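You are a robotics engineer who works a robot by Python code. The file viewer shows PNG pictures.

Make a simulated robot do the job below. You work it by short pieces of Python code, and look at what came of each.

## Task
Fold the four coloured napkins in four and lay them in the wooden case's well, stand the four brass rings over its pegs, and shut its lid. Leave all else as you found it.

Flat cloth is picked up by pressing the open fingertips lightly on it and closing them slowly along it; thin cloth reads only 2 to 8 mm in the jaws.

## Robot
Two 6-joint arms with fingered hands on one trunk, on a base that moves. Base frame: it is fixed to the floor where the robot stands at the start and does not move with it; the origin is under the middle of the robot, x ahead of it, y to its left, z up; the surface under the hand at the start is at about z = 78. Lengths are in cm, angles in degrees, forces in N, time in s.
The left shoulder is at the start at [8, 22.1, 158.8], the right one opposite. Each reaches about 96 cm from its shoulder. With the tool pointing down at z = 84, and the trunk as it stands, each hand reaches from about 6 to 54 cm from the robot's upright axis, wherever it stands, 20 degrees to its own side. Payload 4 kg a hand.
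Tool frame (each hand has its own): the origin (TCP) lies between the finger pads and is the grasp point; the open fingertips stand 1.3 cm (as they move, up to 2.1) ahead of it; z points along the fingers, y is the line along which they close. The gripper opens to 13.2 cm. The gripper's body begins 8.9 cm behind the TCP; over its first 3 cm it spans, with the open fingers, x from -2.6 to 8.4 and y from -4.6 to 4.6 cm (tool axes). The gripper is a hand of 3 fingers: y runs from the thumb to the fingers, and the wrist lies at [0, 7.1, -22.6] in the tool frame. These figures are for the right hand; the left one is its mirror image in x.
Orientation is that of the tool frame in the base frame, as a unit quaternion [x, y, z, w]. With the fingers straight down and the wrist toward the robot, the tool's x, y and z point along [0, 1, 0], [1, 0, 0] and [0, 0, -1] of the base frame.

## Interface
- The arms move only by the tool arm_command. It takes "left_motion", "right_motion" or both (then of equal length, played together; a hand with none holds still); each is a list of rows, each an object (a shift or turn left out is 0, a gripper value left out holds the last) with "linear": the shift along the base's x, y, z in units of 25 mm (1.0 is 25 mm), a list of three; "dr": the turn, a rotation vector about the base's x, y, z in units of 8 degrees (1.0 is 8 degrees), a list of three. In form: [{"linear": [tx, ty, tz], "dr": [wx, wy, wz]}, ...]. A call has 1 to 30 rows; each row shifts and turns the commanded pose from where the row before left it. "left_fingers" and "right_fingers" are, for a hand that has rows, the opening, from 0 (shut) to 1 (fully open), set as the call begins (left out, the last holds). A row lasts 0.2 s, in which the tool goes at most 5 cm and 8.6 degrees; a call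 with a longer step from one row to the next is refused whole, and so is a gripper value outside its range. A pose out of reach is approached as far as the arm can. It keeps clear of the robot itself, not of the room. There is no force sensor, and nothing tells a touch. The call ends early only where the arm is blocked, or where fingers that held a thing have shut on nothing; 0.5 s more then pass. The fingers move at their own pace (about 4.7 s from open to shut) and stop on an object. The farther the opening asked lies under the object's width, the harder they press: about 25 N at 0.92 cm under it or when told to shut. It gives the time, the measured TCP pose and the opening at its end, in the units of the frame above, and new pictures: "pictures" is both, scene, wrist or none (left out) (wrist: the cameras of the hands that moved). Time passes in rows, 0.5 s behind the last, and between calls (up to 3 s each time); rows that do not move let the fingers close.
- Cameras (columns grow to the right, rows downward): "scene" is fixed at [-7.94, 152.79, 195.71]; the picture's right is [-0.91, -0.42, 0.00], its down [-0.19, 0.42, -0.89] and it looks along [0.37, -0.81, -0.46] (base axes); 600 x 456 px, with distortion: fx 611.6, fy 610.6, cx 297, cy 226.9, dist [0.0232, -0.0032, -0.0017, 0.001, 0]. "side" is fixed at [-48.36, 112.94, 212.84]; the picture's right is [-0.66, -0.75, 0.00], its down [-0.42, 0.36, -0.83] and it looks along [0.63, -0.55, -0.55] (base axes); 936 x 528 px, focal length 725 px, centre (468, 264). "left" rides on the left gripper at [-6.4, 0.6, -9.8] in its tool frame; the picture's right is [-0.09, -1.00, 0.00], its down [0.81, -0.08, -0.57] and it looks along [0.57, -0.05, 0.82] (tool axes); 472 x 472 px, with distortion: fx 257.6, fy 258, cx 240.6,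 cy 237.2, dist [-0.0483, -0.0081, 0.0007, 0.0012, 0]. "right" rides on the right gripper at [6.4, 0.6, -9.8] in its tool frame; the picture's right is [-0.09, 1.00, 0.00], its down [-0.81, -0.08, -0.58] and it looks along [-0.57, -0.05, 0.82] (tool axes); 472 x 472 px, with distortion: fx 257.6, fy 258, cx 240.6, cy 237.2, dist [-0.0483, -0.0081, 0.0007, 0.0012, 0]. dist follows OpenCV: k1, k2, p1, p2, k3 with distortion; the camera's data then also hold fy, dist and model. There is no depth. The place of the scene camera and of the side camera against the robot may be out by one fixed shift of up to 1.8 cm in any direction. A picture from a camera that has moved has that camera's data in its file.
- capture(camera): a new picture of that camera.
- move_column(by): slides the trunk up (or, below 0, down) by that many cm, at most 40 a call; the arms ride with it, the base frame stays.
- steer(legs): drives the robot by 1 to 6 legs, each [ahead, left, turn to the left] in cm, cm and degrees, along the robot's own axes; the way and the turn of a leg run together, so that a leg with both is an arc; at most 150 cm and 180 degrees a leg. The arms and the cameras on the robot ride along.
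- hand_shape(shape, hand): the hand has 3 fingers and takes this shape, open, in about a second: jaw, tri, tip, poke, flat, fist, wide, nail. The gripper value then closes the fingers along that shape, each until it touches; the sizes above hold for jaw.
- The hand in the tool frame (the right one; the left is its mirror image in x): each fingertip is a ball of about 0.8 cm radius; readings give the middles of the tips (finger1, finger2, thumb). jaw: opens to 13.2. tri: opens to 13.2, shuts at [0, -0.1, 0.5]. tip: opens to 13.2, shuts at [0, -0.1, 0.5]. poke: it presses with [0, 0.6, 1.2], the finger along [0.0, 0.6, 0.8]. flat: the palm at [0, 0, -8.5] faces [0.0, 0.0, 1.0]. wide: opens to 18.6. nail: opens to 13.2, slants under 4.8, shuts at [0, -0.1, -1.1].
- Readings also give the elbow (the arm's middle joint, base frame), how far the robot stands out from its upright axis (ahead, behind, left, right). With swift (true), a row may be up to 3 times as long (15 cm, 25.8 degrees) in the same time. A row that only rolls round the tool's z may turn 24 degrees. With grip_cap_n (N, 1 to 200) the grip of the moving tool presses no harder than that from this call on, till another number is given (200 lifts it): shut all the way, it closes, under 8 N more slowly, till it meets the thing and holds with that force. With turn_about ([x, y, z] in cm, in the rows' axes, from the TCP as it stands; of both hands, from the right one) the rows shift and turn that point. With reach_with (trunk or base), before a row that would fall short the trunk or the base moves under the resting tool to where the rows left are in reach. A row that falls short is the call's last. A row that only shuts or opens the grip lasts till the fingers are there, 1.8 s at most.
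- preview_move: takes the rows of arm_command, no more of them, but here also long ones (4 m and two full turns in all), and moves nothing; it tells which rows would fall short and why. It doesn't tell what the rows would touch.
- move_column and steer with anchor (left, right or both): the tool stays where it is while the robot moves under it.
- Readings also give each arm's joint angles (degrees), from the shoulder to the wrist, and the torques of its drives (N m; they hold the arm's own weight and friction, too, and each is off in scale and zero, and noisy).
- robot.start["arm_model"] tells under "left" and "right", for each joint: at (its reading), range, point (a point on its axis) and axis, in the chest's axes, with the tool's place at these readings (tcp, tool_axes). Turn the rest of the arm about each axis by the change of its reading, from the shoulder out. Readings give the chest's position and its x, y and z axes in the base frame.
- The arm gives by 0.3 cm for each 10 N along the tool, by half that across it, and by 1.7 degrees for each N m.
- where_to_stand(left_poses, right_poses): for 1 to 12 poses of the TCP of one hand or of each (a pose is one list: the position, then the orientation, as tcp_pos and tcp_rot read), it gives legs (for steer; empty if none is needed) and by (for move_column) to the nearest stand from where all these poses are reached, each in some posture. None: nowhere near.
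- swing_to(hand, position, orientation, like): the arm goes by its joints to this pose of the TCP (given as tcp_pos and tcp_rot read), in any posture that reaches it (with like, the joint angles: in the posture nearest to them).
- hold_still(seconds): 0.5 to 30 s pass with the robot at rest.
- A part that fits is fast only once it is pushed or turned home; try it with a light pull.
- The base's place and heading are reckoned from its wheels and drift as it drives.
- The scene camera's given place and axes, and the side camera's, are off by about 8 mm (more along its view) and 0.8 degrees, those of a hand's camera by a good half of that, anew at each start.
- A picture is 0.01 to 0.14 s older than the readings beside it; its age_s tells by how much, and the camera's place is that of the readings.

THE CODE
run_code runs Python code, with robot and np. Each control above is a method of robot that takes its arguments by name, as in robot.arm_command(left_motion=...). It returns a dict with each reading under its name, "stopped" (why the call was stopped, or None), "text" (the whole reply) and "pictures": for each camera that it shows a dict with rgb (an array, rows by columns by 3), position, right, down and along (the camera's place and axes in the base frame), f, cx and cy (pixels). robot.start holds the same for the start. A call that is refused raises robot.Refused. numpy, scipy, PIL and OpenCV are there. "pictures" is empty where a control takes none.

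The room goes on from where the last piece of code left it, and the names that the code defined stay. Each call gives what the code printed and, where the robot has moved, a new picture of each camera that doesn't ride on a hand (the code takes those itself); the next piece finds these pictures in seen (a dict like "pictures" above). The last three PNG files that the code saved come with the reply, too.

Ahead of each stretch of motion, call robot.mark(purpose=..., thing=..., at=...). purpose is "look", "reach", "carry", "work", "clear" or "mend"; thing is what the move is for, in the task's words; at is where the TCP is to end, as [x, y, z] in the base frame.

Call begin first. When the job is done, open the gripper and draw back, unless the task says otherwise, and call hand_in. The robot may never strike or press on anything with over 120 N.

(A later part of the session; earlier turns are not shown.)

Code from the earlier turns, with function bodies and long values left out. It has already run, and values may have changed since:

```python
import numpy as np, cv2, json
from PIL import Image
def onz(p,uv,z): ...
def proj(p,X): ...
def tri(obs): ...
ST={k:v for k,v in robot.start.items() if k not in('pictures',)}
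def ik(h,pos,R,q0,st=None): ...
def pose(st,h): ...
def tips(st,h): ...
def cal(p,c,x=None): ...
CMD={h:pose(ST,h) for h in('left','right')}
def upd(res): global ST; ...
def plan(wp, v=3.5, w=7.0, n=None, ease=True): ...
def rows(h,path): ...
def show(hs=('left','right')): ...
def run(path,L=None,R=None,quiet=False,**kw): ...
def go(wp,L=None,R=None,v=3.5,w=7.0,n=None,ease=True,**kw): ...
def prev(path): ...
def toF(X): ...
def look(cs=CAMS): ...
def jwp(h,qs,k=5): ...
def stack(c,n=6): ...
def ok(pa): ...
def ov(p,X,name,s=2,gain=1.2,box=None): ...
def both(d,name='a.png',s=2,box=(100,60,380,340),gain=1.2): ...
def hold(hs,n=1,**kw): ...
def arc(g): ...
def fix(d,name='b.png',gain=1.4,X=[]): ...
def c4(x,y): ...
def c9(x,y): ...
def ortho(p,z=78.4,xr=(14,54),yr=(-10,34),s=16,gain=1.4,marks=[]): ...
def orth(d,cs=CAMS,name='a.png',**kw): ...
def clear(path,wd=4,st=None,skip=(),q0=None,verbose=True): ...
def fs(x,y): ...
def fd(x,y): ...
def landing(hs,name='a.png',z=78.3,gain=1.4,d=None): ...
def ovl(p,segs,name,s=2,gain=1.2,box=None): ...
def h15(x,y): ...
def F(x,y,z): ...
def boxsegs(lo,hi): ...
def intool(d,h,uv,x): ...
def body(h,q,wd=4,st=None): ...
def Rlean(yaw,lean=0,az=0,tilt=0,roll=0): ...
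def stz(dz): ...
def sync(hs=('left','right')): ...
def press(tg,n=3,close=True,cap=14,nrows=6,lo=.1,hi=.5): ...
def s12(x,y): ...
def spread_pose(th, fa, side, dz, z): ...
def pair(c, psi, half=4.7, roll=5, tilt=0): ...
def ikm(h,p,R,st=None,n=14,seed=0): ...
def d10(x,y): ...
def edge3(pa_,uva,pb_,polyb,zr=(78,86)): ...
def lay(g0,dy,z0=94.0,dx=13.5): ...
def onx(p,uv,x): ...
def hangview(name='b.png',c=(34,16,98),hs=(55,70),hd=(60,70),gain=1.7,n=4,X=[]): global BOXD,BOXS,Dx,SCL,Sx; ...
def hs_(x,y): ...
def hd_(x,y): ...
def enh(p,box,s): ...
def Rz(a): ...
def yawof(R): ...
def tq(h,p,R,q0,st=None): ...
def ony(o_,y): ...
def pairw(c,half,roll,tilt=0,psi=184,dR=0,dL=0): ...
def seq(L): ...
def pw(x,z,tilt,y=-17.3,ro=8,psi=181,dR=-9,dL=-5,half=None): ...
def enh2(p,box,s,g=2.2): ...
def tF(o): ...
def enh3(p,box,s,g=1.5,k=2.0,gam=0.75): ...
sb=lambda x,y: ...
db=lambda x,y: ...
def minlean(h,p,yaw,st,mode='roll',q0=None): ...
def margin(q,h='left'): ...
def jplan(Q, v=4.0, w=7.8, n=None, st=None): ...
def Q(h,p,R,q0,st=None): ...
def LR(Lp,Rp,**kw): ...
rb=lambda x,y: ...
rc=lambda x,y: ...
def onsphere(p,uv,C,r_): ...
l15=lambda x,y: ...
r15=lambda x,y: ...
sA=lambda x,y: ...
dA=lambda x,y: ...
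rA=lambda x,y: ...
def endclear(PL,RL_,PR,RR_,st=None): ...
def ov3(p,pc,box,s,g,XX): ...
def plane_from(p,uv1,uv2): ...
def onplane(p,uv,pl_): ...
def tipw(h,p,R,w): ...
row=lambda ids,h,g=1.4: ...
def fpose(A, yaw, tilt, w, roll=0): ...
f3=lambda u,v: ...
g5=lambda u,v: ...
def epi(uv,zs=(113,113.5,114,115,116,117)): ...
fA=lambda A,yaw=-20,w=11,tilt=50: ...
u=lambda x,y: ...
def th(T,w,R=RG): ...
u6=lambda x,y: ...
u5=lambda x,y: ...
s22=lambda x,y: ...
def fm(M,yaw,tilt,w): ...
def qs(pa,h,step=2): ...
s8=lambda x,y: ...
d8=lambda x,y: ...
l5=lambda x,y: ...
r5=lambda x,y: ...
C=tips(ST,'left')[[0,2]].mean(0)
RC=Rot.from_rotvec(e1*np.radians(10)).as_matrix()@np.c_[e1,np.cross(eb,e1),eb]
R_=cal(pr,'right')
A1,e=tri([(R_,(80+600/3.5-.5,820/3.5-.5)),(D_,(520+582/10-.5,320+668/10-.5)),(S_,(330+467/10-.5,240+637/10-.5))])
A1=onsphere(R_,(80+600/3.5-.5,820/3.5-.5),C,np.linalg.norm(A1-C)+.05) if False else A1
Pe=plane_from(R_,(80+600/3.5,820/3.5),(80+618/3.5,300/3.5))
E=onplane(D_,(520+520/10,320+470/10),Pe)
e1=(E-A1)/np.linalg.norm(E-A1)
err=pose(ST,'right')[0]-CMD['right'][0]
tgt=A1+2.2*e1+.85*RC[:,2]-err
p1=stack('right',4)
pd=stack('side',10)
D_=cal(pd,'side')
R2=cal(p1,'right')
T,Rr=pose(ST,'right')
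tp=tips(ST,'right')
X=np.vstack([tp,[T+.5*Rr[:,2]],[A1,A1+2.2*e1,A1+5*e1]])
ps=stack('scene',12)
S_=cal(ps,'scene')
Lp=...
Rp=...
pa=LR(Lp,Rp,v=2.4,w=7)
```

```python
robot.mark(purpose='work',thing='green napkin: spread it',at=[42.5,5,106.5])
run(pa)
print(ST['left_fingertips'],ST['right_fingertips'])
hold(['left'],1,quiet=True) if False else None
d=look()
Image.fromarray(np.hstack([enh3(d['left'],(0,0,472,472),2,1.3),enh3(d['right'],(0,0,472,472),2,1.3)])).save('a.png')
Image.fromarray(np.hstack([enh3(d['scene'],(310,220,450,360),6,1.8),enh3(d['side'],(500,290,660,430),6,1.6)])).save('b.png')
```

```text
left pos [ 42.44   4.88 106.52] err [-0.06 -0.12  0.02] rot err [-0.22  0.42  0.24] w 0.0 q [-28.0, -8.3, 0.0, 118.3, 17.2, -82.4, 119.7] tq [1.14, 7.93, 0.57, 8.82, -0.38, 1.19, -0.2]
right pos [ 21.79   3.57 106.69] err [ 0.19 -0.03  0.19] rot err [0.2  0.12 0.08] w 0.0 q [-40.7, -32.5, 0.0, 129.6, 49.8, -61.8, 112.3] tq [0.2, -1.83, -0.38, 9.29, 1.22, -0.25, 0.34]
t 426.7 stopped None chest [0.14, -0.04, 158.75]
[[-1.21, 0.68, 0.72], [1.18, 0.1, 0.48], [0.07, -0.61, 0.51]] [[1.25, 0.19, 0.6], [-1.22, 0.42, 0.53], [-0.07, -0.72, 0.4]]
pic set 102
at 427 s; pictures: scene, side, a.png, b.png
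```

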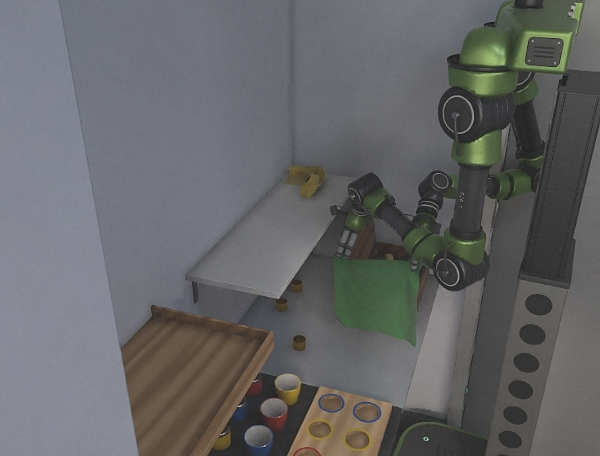

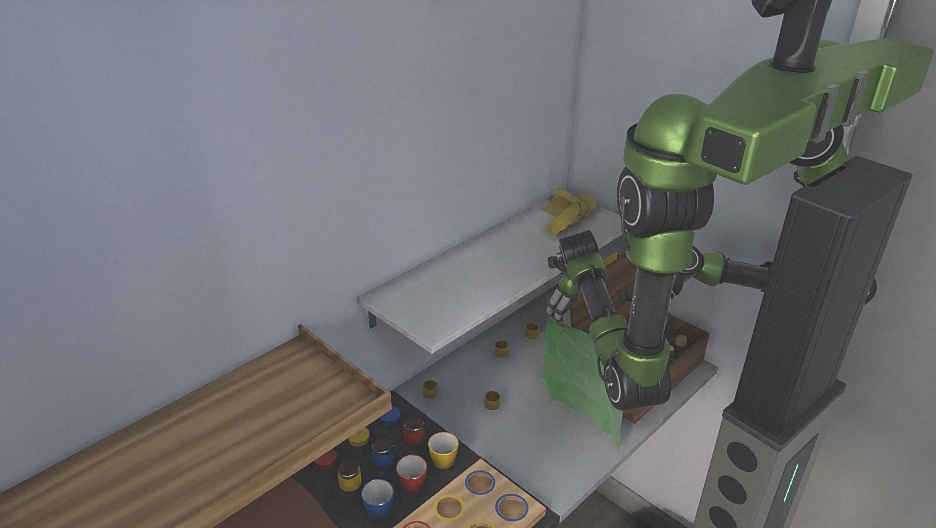

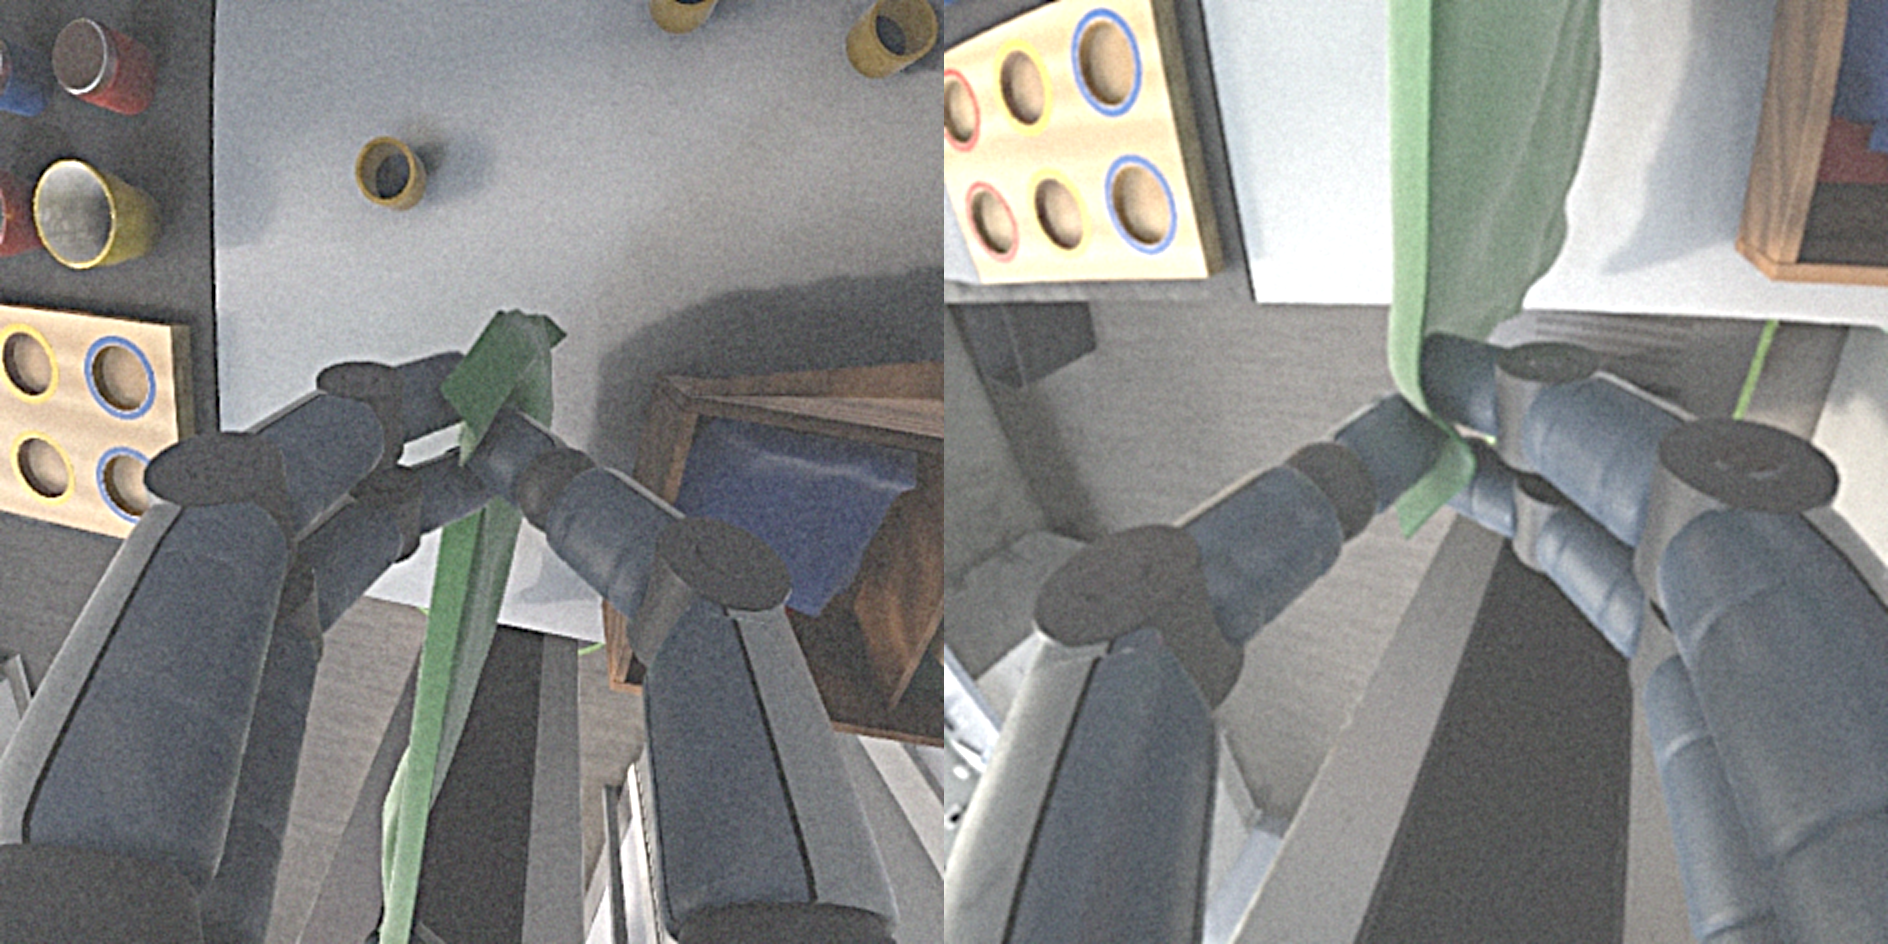

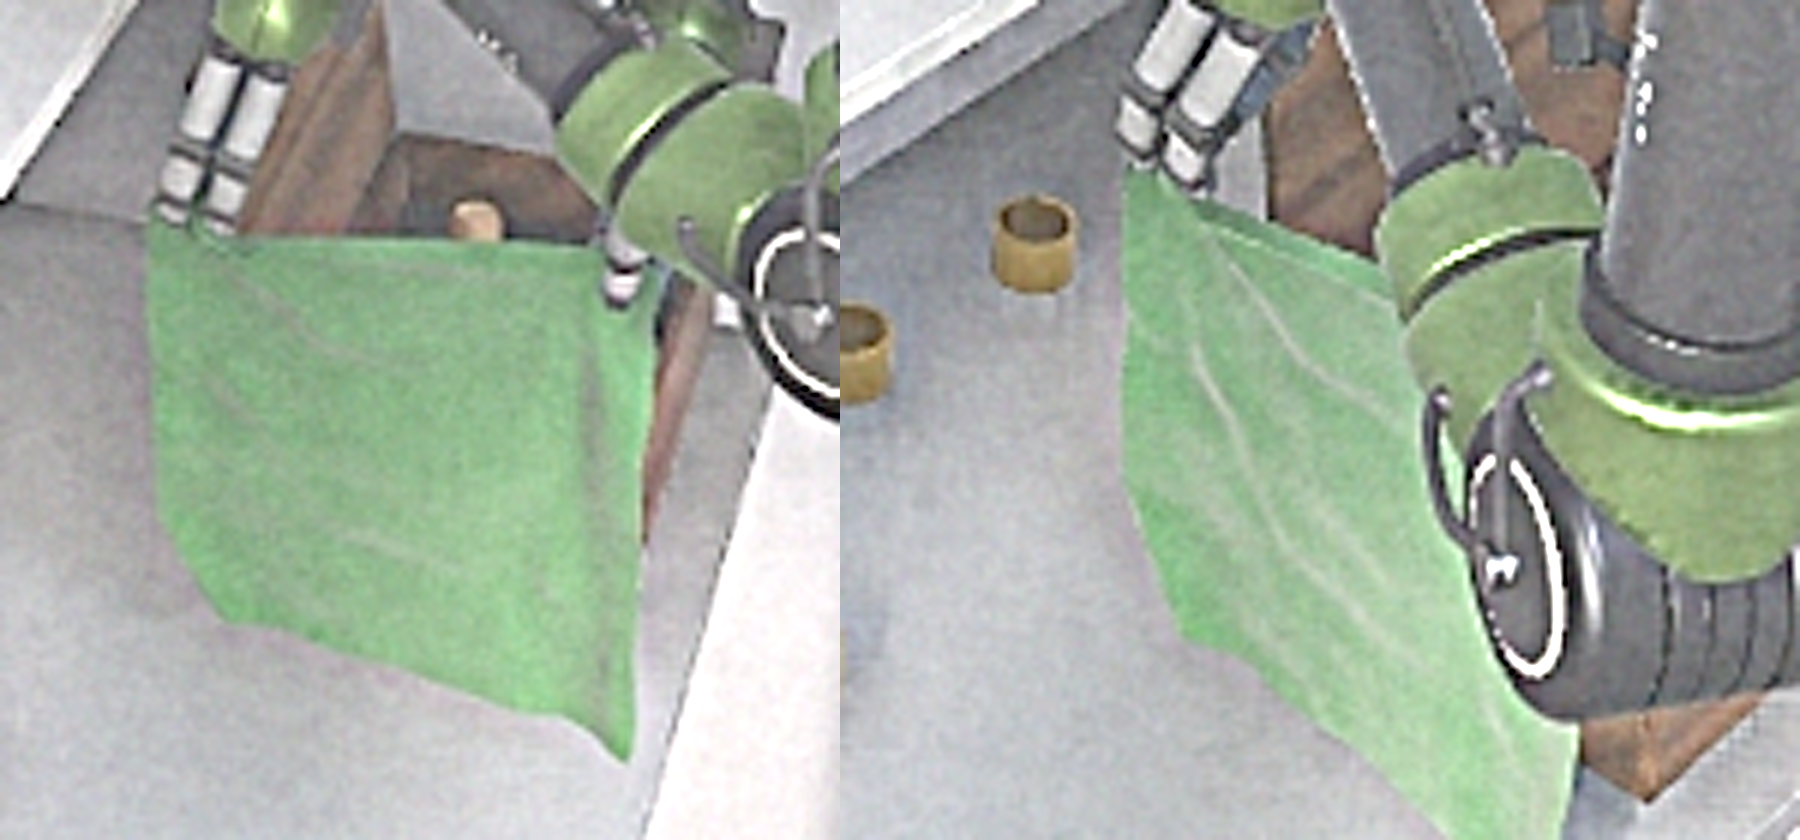

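```python
pl=stack('left',8);pr=stack('right',8);ps=stack('scene',16);pd=stack('side',16)
L_=cal(pl,'left');R_=cal(pr,'right');S_=cal(ps,'scene');D_=cal(pd,'side')
Image.fromarray(np.hstack([enh3(ps,(325,245,430,355),8,1.8),enh3(pd,(530,340,640,450),8,1.6)])).save('b.png')
Image.fromarray(np.hstack([enh3(pl,(170,130,310,472),3.5,1.6),enh3(pr,(200,0,400,342),3.5,1.3)])).save('a.png')
```

```text
at 429 s; pictures: b.png, a.png
```

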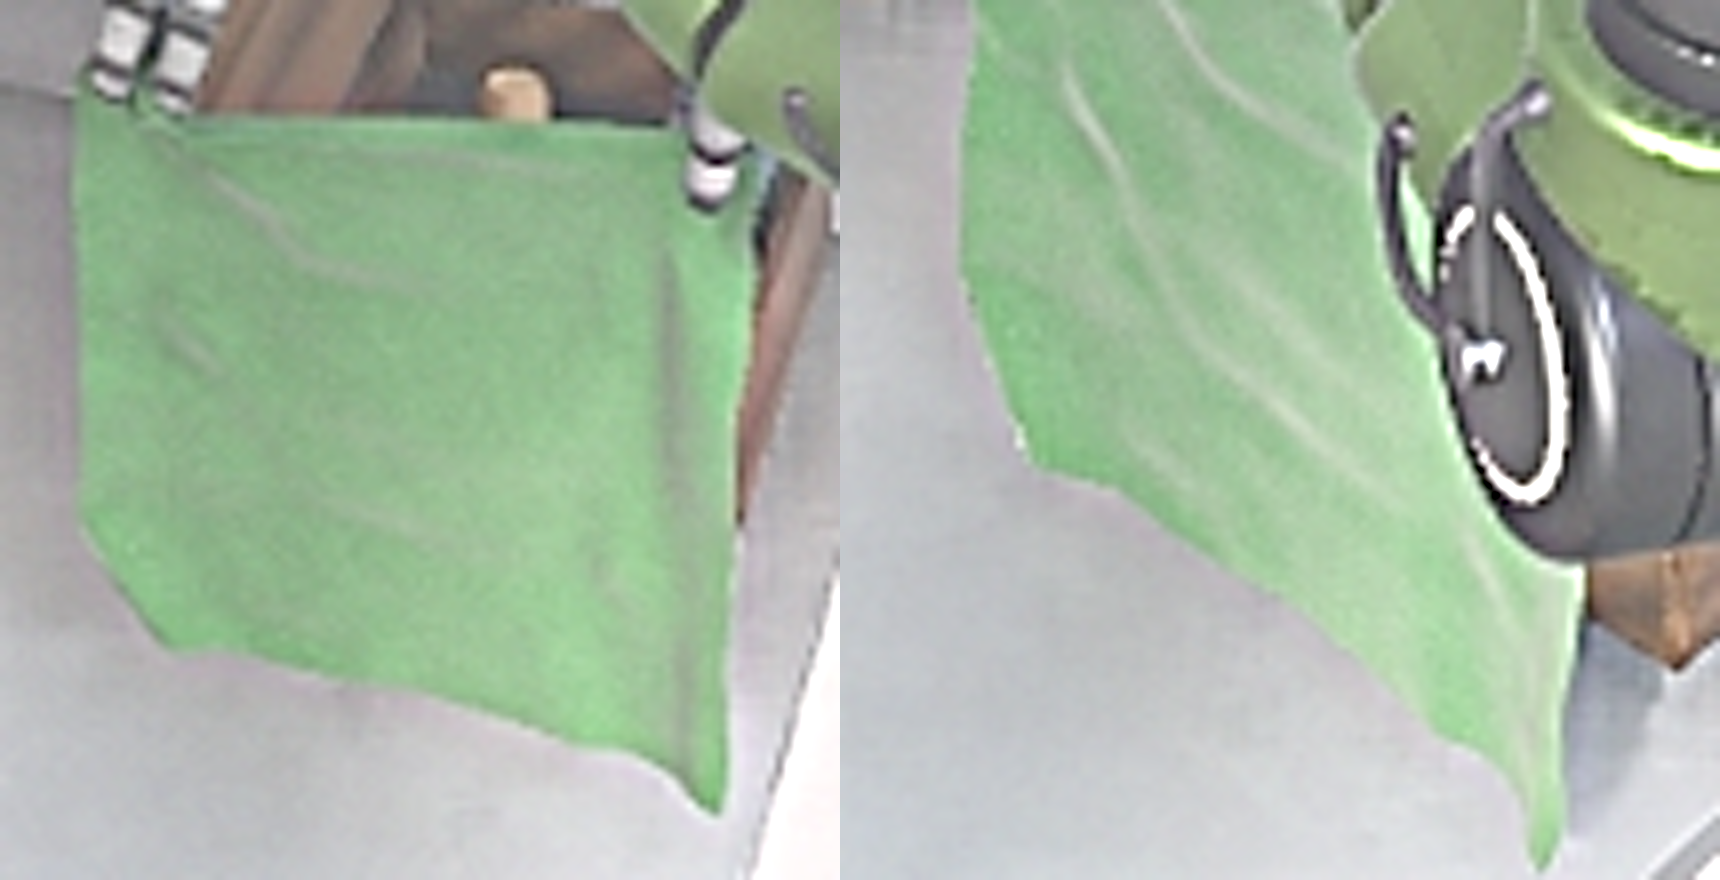

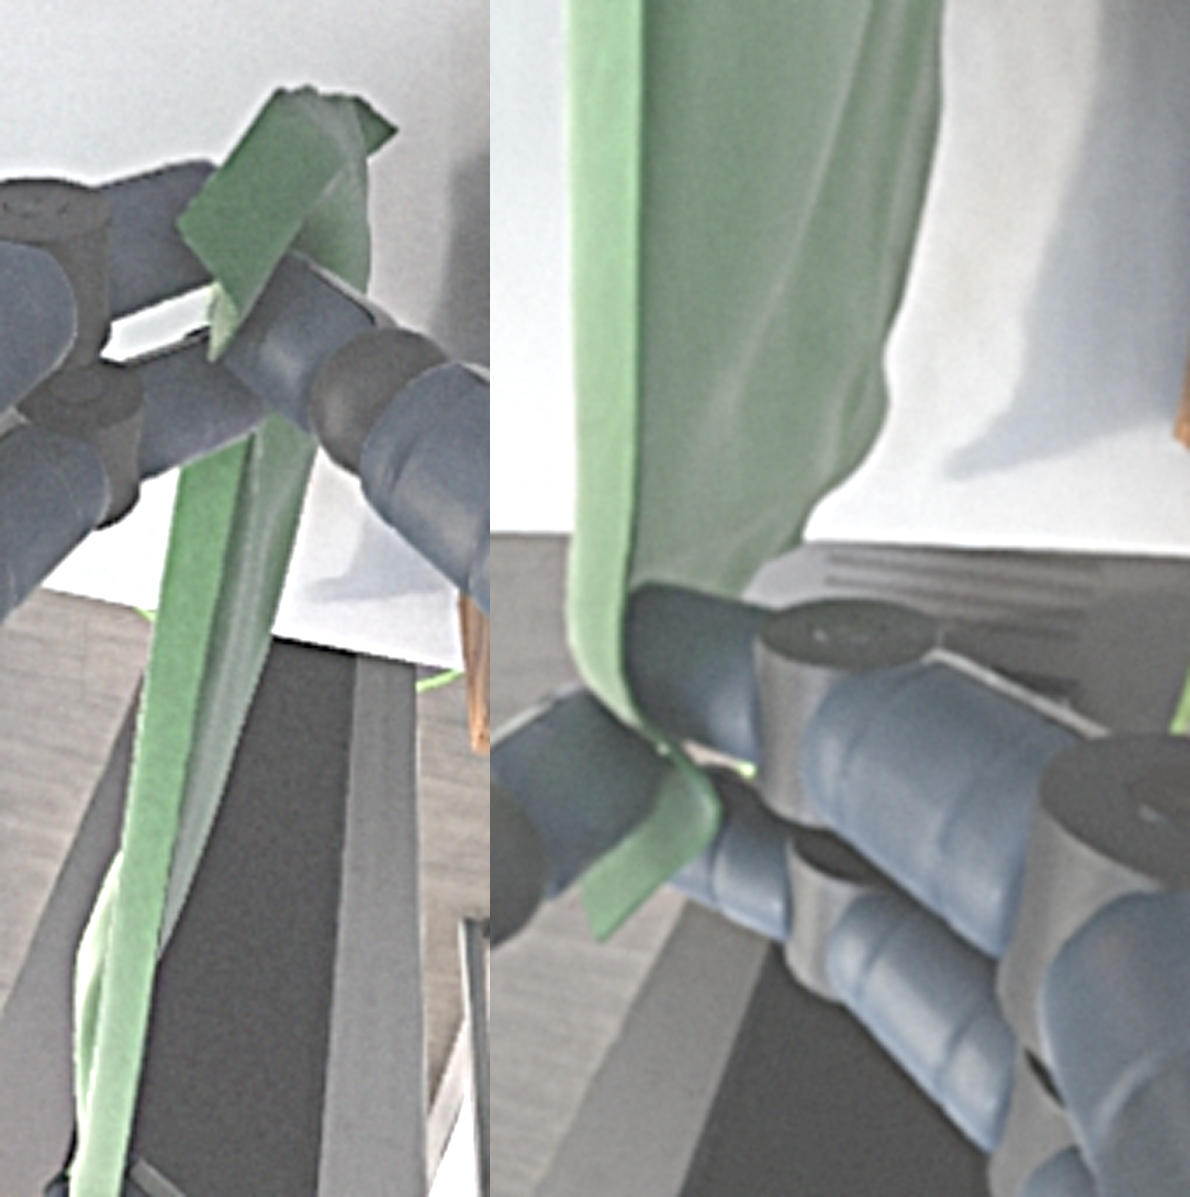

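```python
s8=lambda x,y:(325+x/8-.5,245+y/8-.5);d8=lambda x,y:(530+(x-840)/8-.5,340+y/8-.5)
print('near corner',tri([(S_,s8(720,815)),(D_,d8(1543,872))]))
print('near kink',tri([(S_,s8(620,752)),(D_,d8(1465,748))]))
print('far kink1',tri([(S_,s8(172,655)),(D_,d8(1035,468))]),'far kink2',tri([(S_,s8(80,520)),(D_,d8(960,270))]))
Pb=plane_from(S_,s8(250,655),s8(560,740))
for uv in ((940,100),(885,350),(880,440),(810,525)): print(onplane(R_,(200+(uv[0]-490)/3.5,uv[1]/3.5),Pb).round(1))
print([onz(L_,(170+397/3.5,130+130/3.5),z).round(1) for z in (81,82,83,84)])
```

```text
near corner (array([18.63,  6.3 , 81.07]), [0.0, 0.0])
near kink (array([22.95,  4.81, 81.67]), [0.12, 0.12])
far kink1 (array([40.61,  5.06, 80.72]), [0.01, 0.01]) far kink2 (array([44.88,  4.56, 85.76]), [0.2, 0.2])
[31.5  3.6 80.5]
[24.6  4.2 80.9]
[21.7  3.9 80.6]
[18.9  5.7 82. ]
[array([43.7,  3.2, 81. ]), array([43.8,  3.2, 82. ]), array([43.8,  3.2, 83. ]), array([43.9,  3.2, 84. ])]
at 429 s; pictures: none, as the robot has not moved
```

```python
Lp=[((43.2,3.4,104.2),Rlean(95,19,40)),((43.0,8.2,100.2),Rlean(95,17,35)),((42.5,18.4,89.9),Rlean(95,16,30))]
Rp=[((22.4,2.0,104.2),Rlean(-85,19,80)),((22.1,6.8,100.2),Rlean(-85,18,85)),((21.7,17.0,89.9),Rlean(-85,16,90))]
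pa=LR(Lp,Rp,v=2.0)
print(clear(pa,wd=0.3),ok(pa))
q0={h:np.array(ST[h+'_joint angles']) for h in pa}
for h in pa:
    for p,R in pa[h]: q0[h]=ik(h,p,R,q0[h])[0]
print(clear({'left':[(np.array([43,12,87.]),Rlean(95,22,50)),(np.array([43.5,6,80.6]),Rlean(95,26,60))],'right':[(np.array([22,10.5,87.]),Rlean(-85,20,85)),(np.array([22.5,4.8,80.6]),Rlean(-85,22,85))]},wd=3,q0=q0))
```

```text
left 15 rows ikerr 0.0 qend [  1. -13.   0.  94.  35. -69.  80.] maxdq 4.0 {'shelf': (0.0, 'cam', 5), 'lid_hi': (2.4, 'tb', 2)}
right 15 rows ikerr 0.0 qend [-61. -10.   0.  86.  49. -36. 116.] maxdq 4.0 {}
between arms (5.4, 'flange', 'cam', 13)
0.02002199847754582 True
left 2 rows ikerr 0.0 qend [-31.   3.   0.  62.  11. -43. 114.] maxdq 24.0 {'lid_lo': (1.1, 'flange', 1), 'lid_hi': (3.5, 'flange', 1), 'wallL': (1.9, 'flange', 1), 'wallF': (1.9, 'flange', 1)}
right 2 rows ikerr 0.0 qend [-40. -16.   0.  71.  84. -45.  63.] maxdq 27.0 {'wallL': (1.8, 'flange', 1), 'wallN': (1.8, 'flange', 1)}
between arms (5.6, 'flange', 'cam', 0)
1.0978039483283712
at 429 s; pictures: scene, side
```

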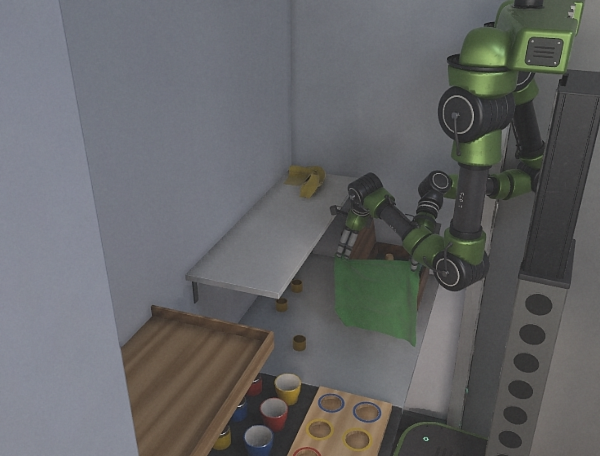

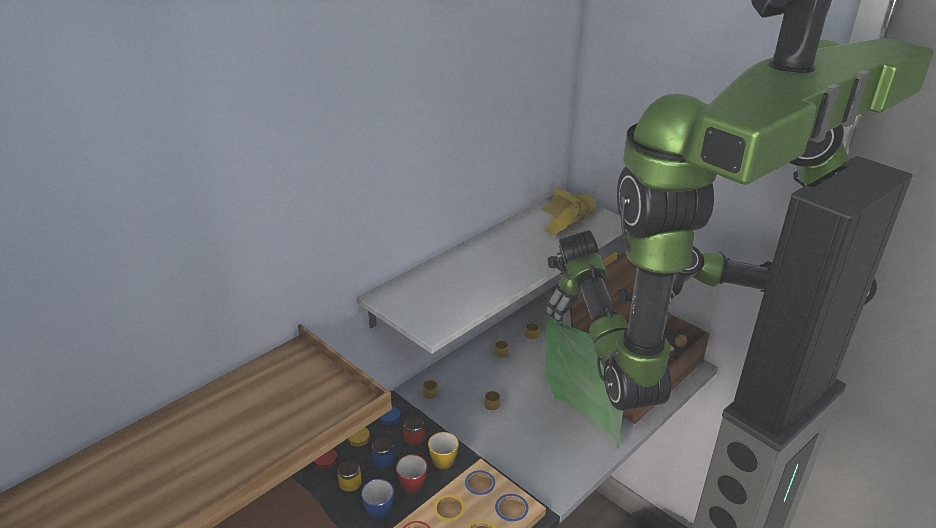

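```python
Lp=[((43.0,5.2,104.2),Rlean(95,28,25)),((42.8,10.0,100.2),Rlean(95,30,18)),((42.5,15,95.2),Rlean(95,26,18)),((42.3,20.2,89.9),Rlean(95,20,25))]
Rp=[((22.2,3.8,104.2),Rlean(-85,19,80)),((21.9,8.6,100.2),Rlean(-85,18,85)),((21.6,13.6,95.2),Rlean(-85,17,88)),((21.4,18.8,89.9),Rlean(-85,16,90))]
pa=LR(Lp,Rp,v=2.0)
if clear(pa,wd=0.3)>1.5 and ok(pa):
    robot.mark(purpose='work',thing='green napkin: lay its lower half',at=[42.3,20.2,89.9])
    run(pa)
    d=look()
    orth({'scene':stack('scene'),'side':stack('side'),'left':d['left'],'right':d['right']},name='a.png',xr=(14,52),yr=(-4,28),s=20,z=78.3)
    Image.fromarray(np.hstack([enh3(d['left'],(0,0,472,472),2,1.3),enh3(d['right'],(0,0,472,472),2,1.3)])).save('b.png')
```

```text
left 15 rows ikerr 0.0 qend [  4. -15.   0.  95.  37. -66.  73.] maxdq 7.0 {'shelf': (2.8, 'cam', 3)}
right 15 rows ikerr 0.0 qend [-63.  -7.   0.  84.  48. -35. 118.] maxdq 4.0 {}
between arms (2.6, 'flange', 'cam', 5)
left pos [42.2  20.15 89.83] err [-0.1  -0.05 -0.07] rot err [-0.17  0.41 -0.11] w 0.0 q [3.9, -15.6, 0.0, 95.7, 36.5, -66.6, 73.5] tq [1.18, 5.83, 0.46, 8.81, 0.2, 0.84, -0.18]
right pos [21.56 18.81 90.13] err [0.16 0.01 0.23] rot err [0.33 0.37 0.03] w 0.0 q [-62.9, -7.9, 0.0, 85.1, 48.4, -35.1, 117.5] tq [-0.47, 4.34, -0.38, 8.13, 1.08, -0.11, 0.25]
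t 432.5 stopped None chest [0.16, 0.09, 158.75]
pic set 103
at 433 s; pictures: scene, side, a.png, b.png
```

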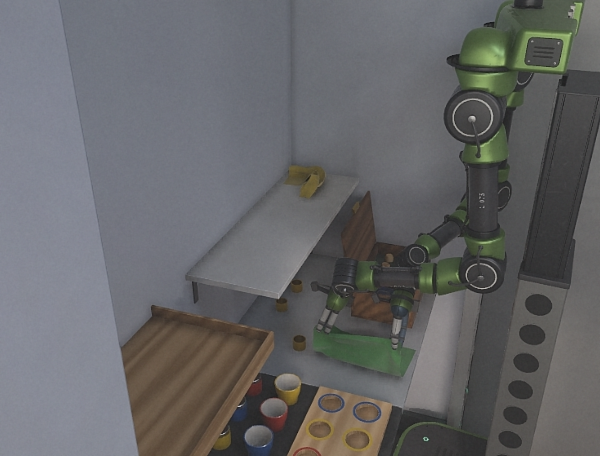

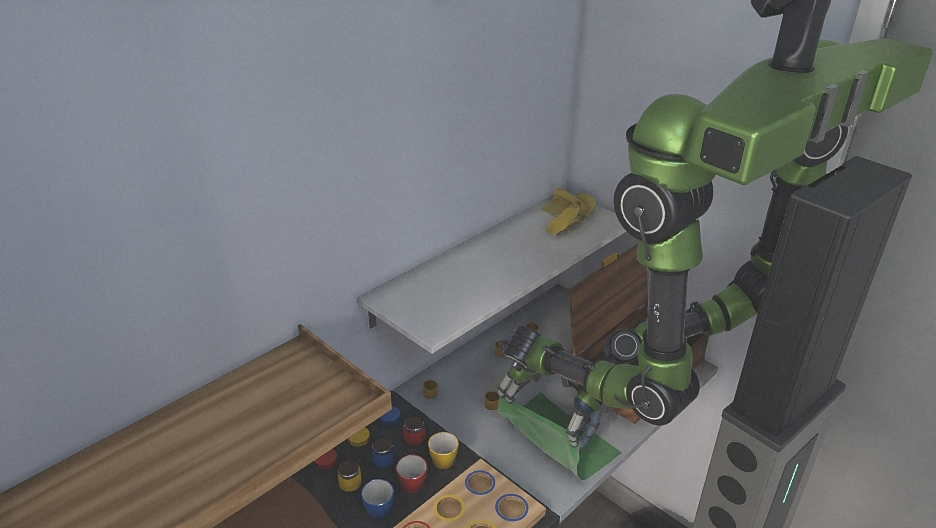

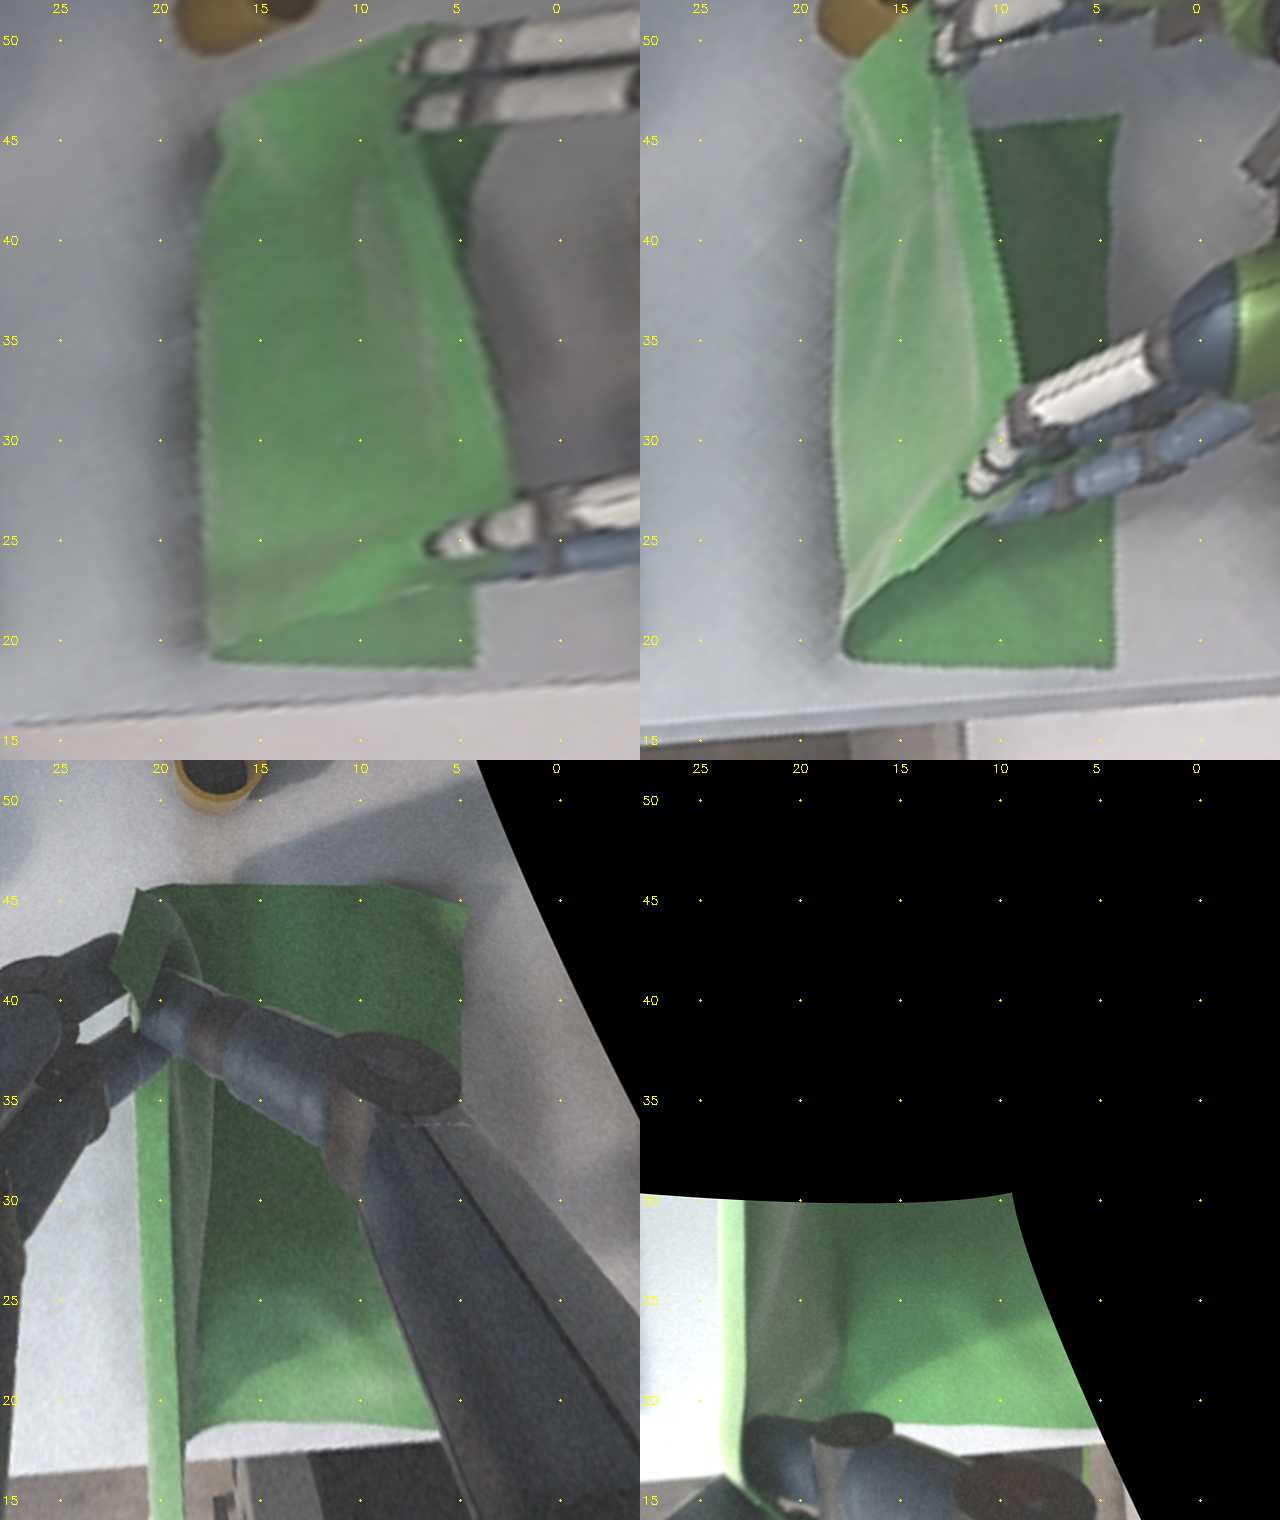

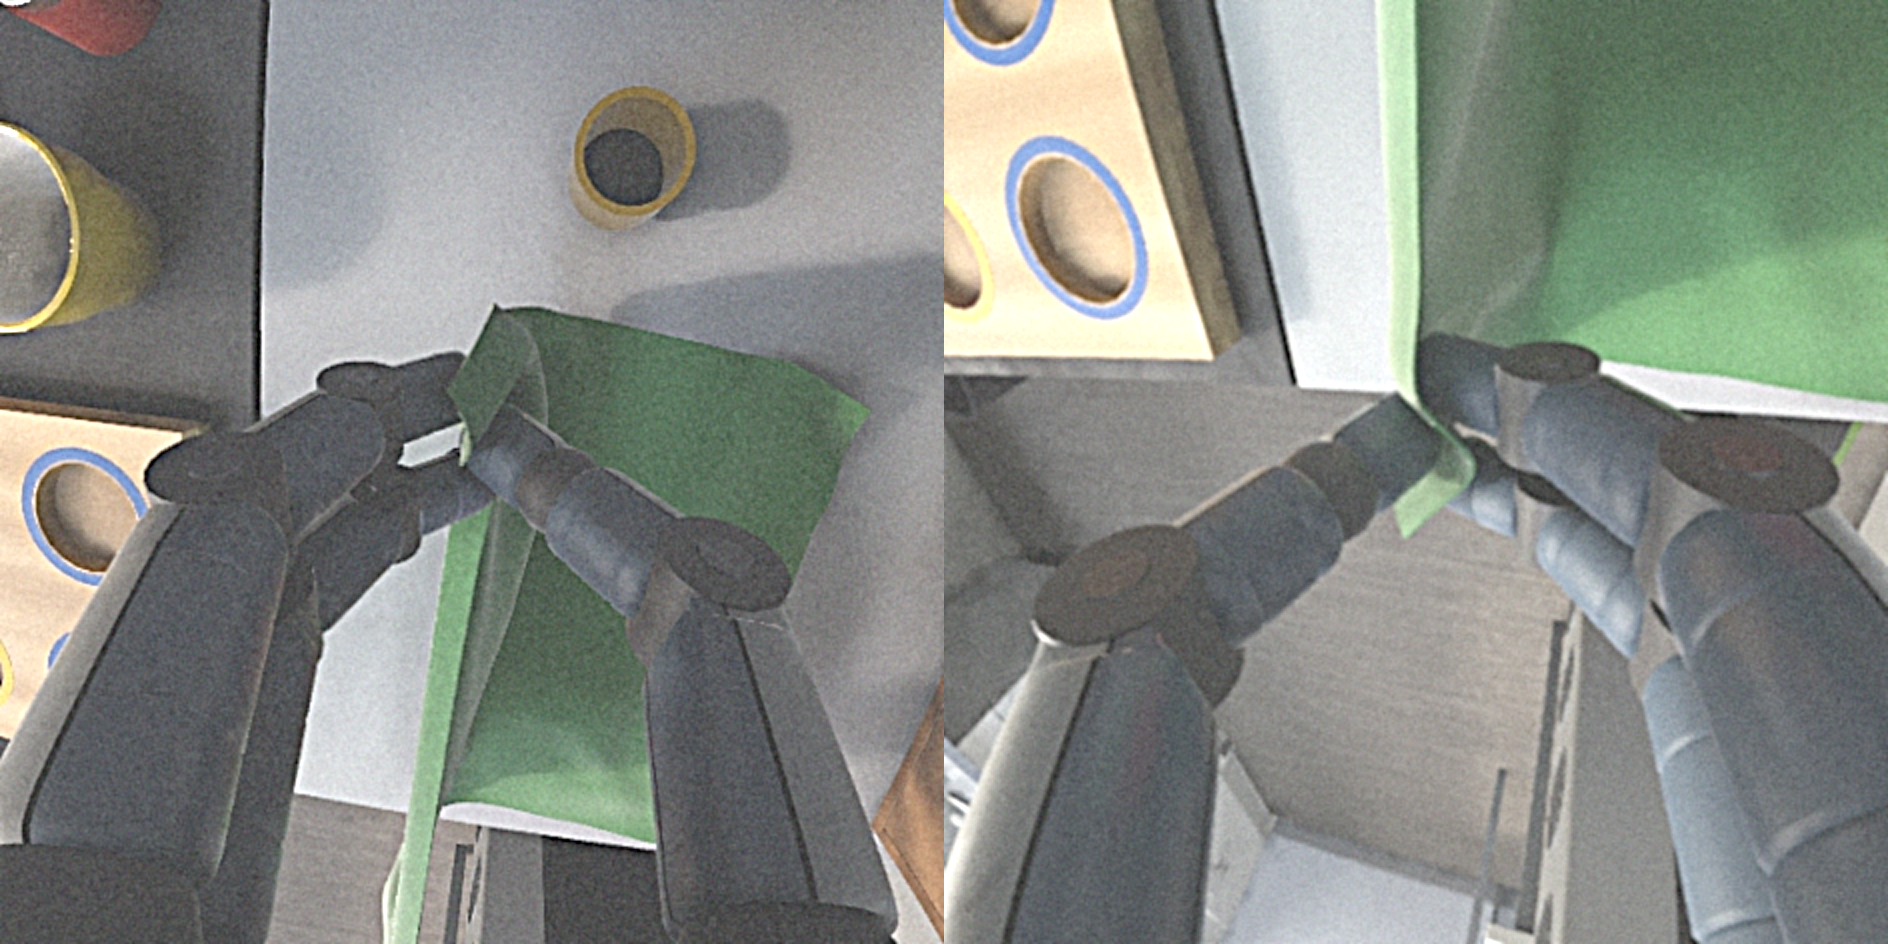

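```python
Lp=[((42.3,15.2,89.0),Rlean(93,20,40)),((42.4,10.2,85.9),Rlean(92,22,55)),((42.4,7.0,81.6),Rlean(91,24,62)),((42.4,6.7,80.6),Rlean(91,24,62))]
Rp=[((21.4,14.4,89.0),Rlean(-87,18,88)),((21.4,9.8,85.9),Rlean(-88,20,87)),((21.4,6.8,81.6),Rlean(-89,22,86)),((21.4,6.5,80.5),Rlean(-89,22,86))]
pa=LR(Lp,Rp,v=1.9)
if clear(pa,wd=0.3)>1.5 and ok(pa):
    robot.mark(purpose='work',thing='green napkin: first fold',at=[42.4,6.7,80.6])
    run(pa)
    d=look()
    orth({'scene':stack('scene'),'side':stack('side'),'left':d['left'],'right':d['right']},name='a.png',xr=(14,52),yr=(-4,28),s=20,z=78.4)
    Image.fromarray(np.hstack([enh3(d['left'],(0,0,472,472),2,1.3),enh3(d['right'],(0,0,472,472),2,1.3)])).save('b.png')
```

```text
left 12 rows ikerr 0.0 qend [-29.   1.   0.  64.  15. -48. 108.] maxdq 5.0 {'lid_lo': (2.3, 'flange', 11), 'wallL': (2.8, 'flange', 11), 'wallF': (2.9, 'flange', 11)}
right 12 rows ikerr 0.0 qend [-46. -16.   0.  71.  89. -37.  65.] maxdq 7.0 {'wallL': (2.8, 'flange', 11), 'wallN': (2.8, 'flange', 11)}
between arms (4.6, 'flange', 'cam', 0)
left pos [42.44  6.61 80.61] err [ 0.04 -0.09  0.01] rot err [-0.07  0.26 -0.02] w 0.0 q [-29.7, 1.2, 0.0, 64.5, 15.3, -47.9, 108.1] tq [1.28, 10.43, 0.73, 8.05, -0.32, 1.0, -0.18]
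right pos [21.53  6.6  80.75] err [0.13 0.1  0.25] rot err [0.43 0.42 0.25] w 0.0 q [-45.8, -16.3, 0.0, 71.2, 88.8, -38.2, 65.5] tq [0.62, 0.36, -0.27, 5.96, 0.8, -0.86, 0.25]
t 435.5 stopped None chest [0.19, -0.02, 158.75]
pic set 104
at 436 s; pictures: scene, side, a.png, b.png
```

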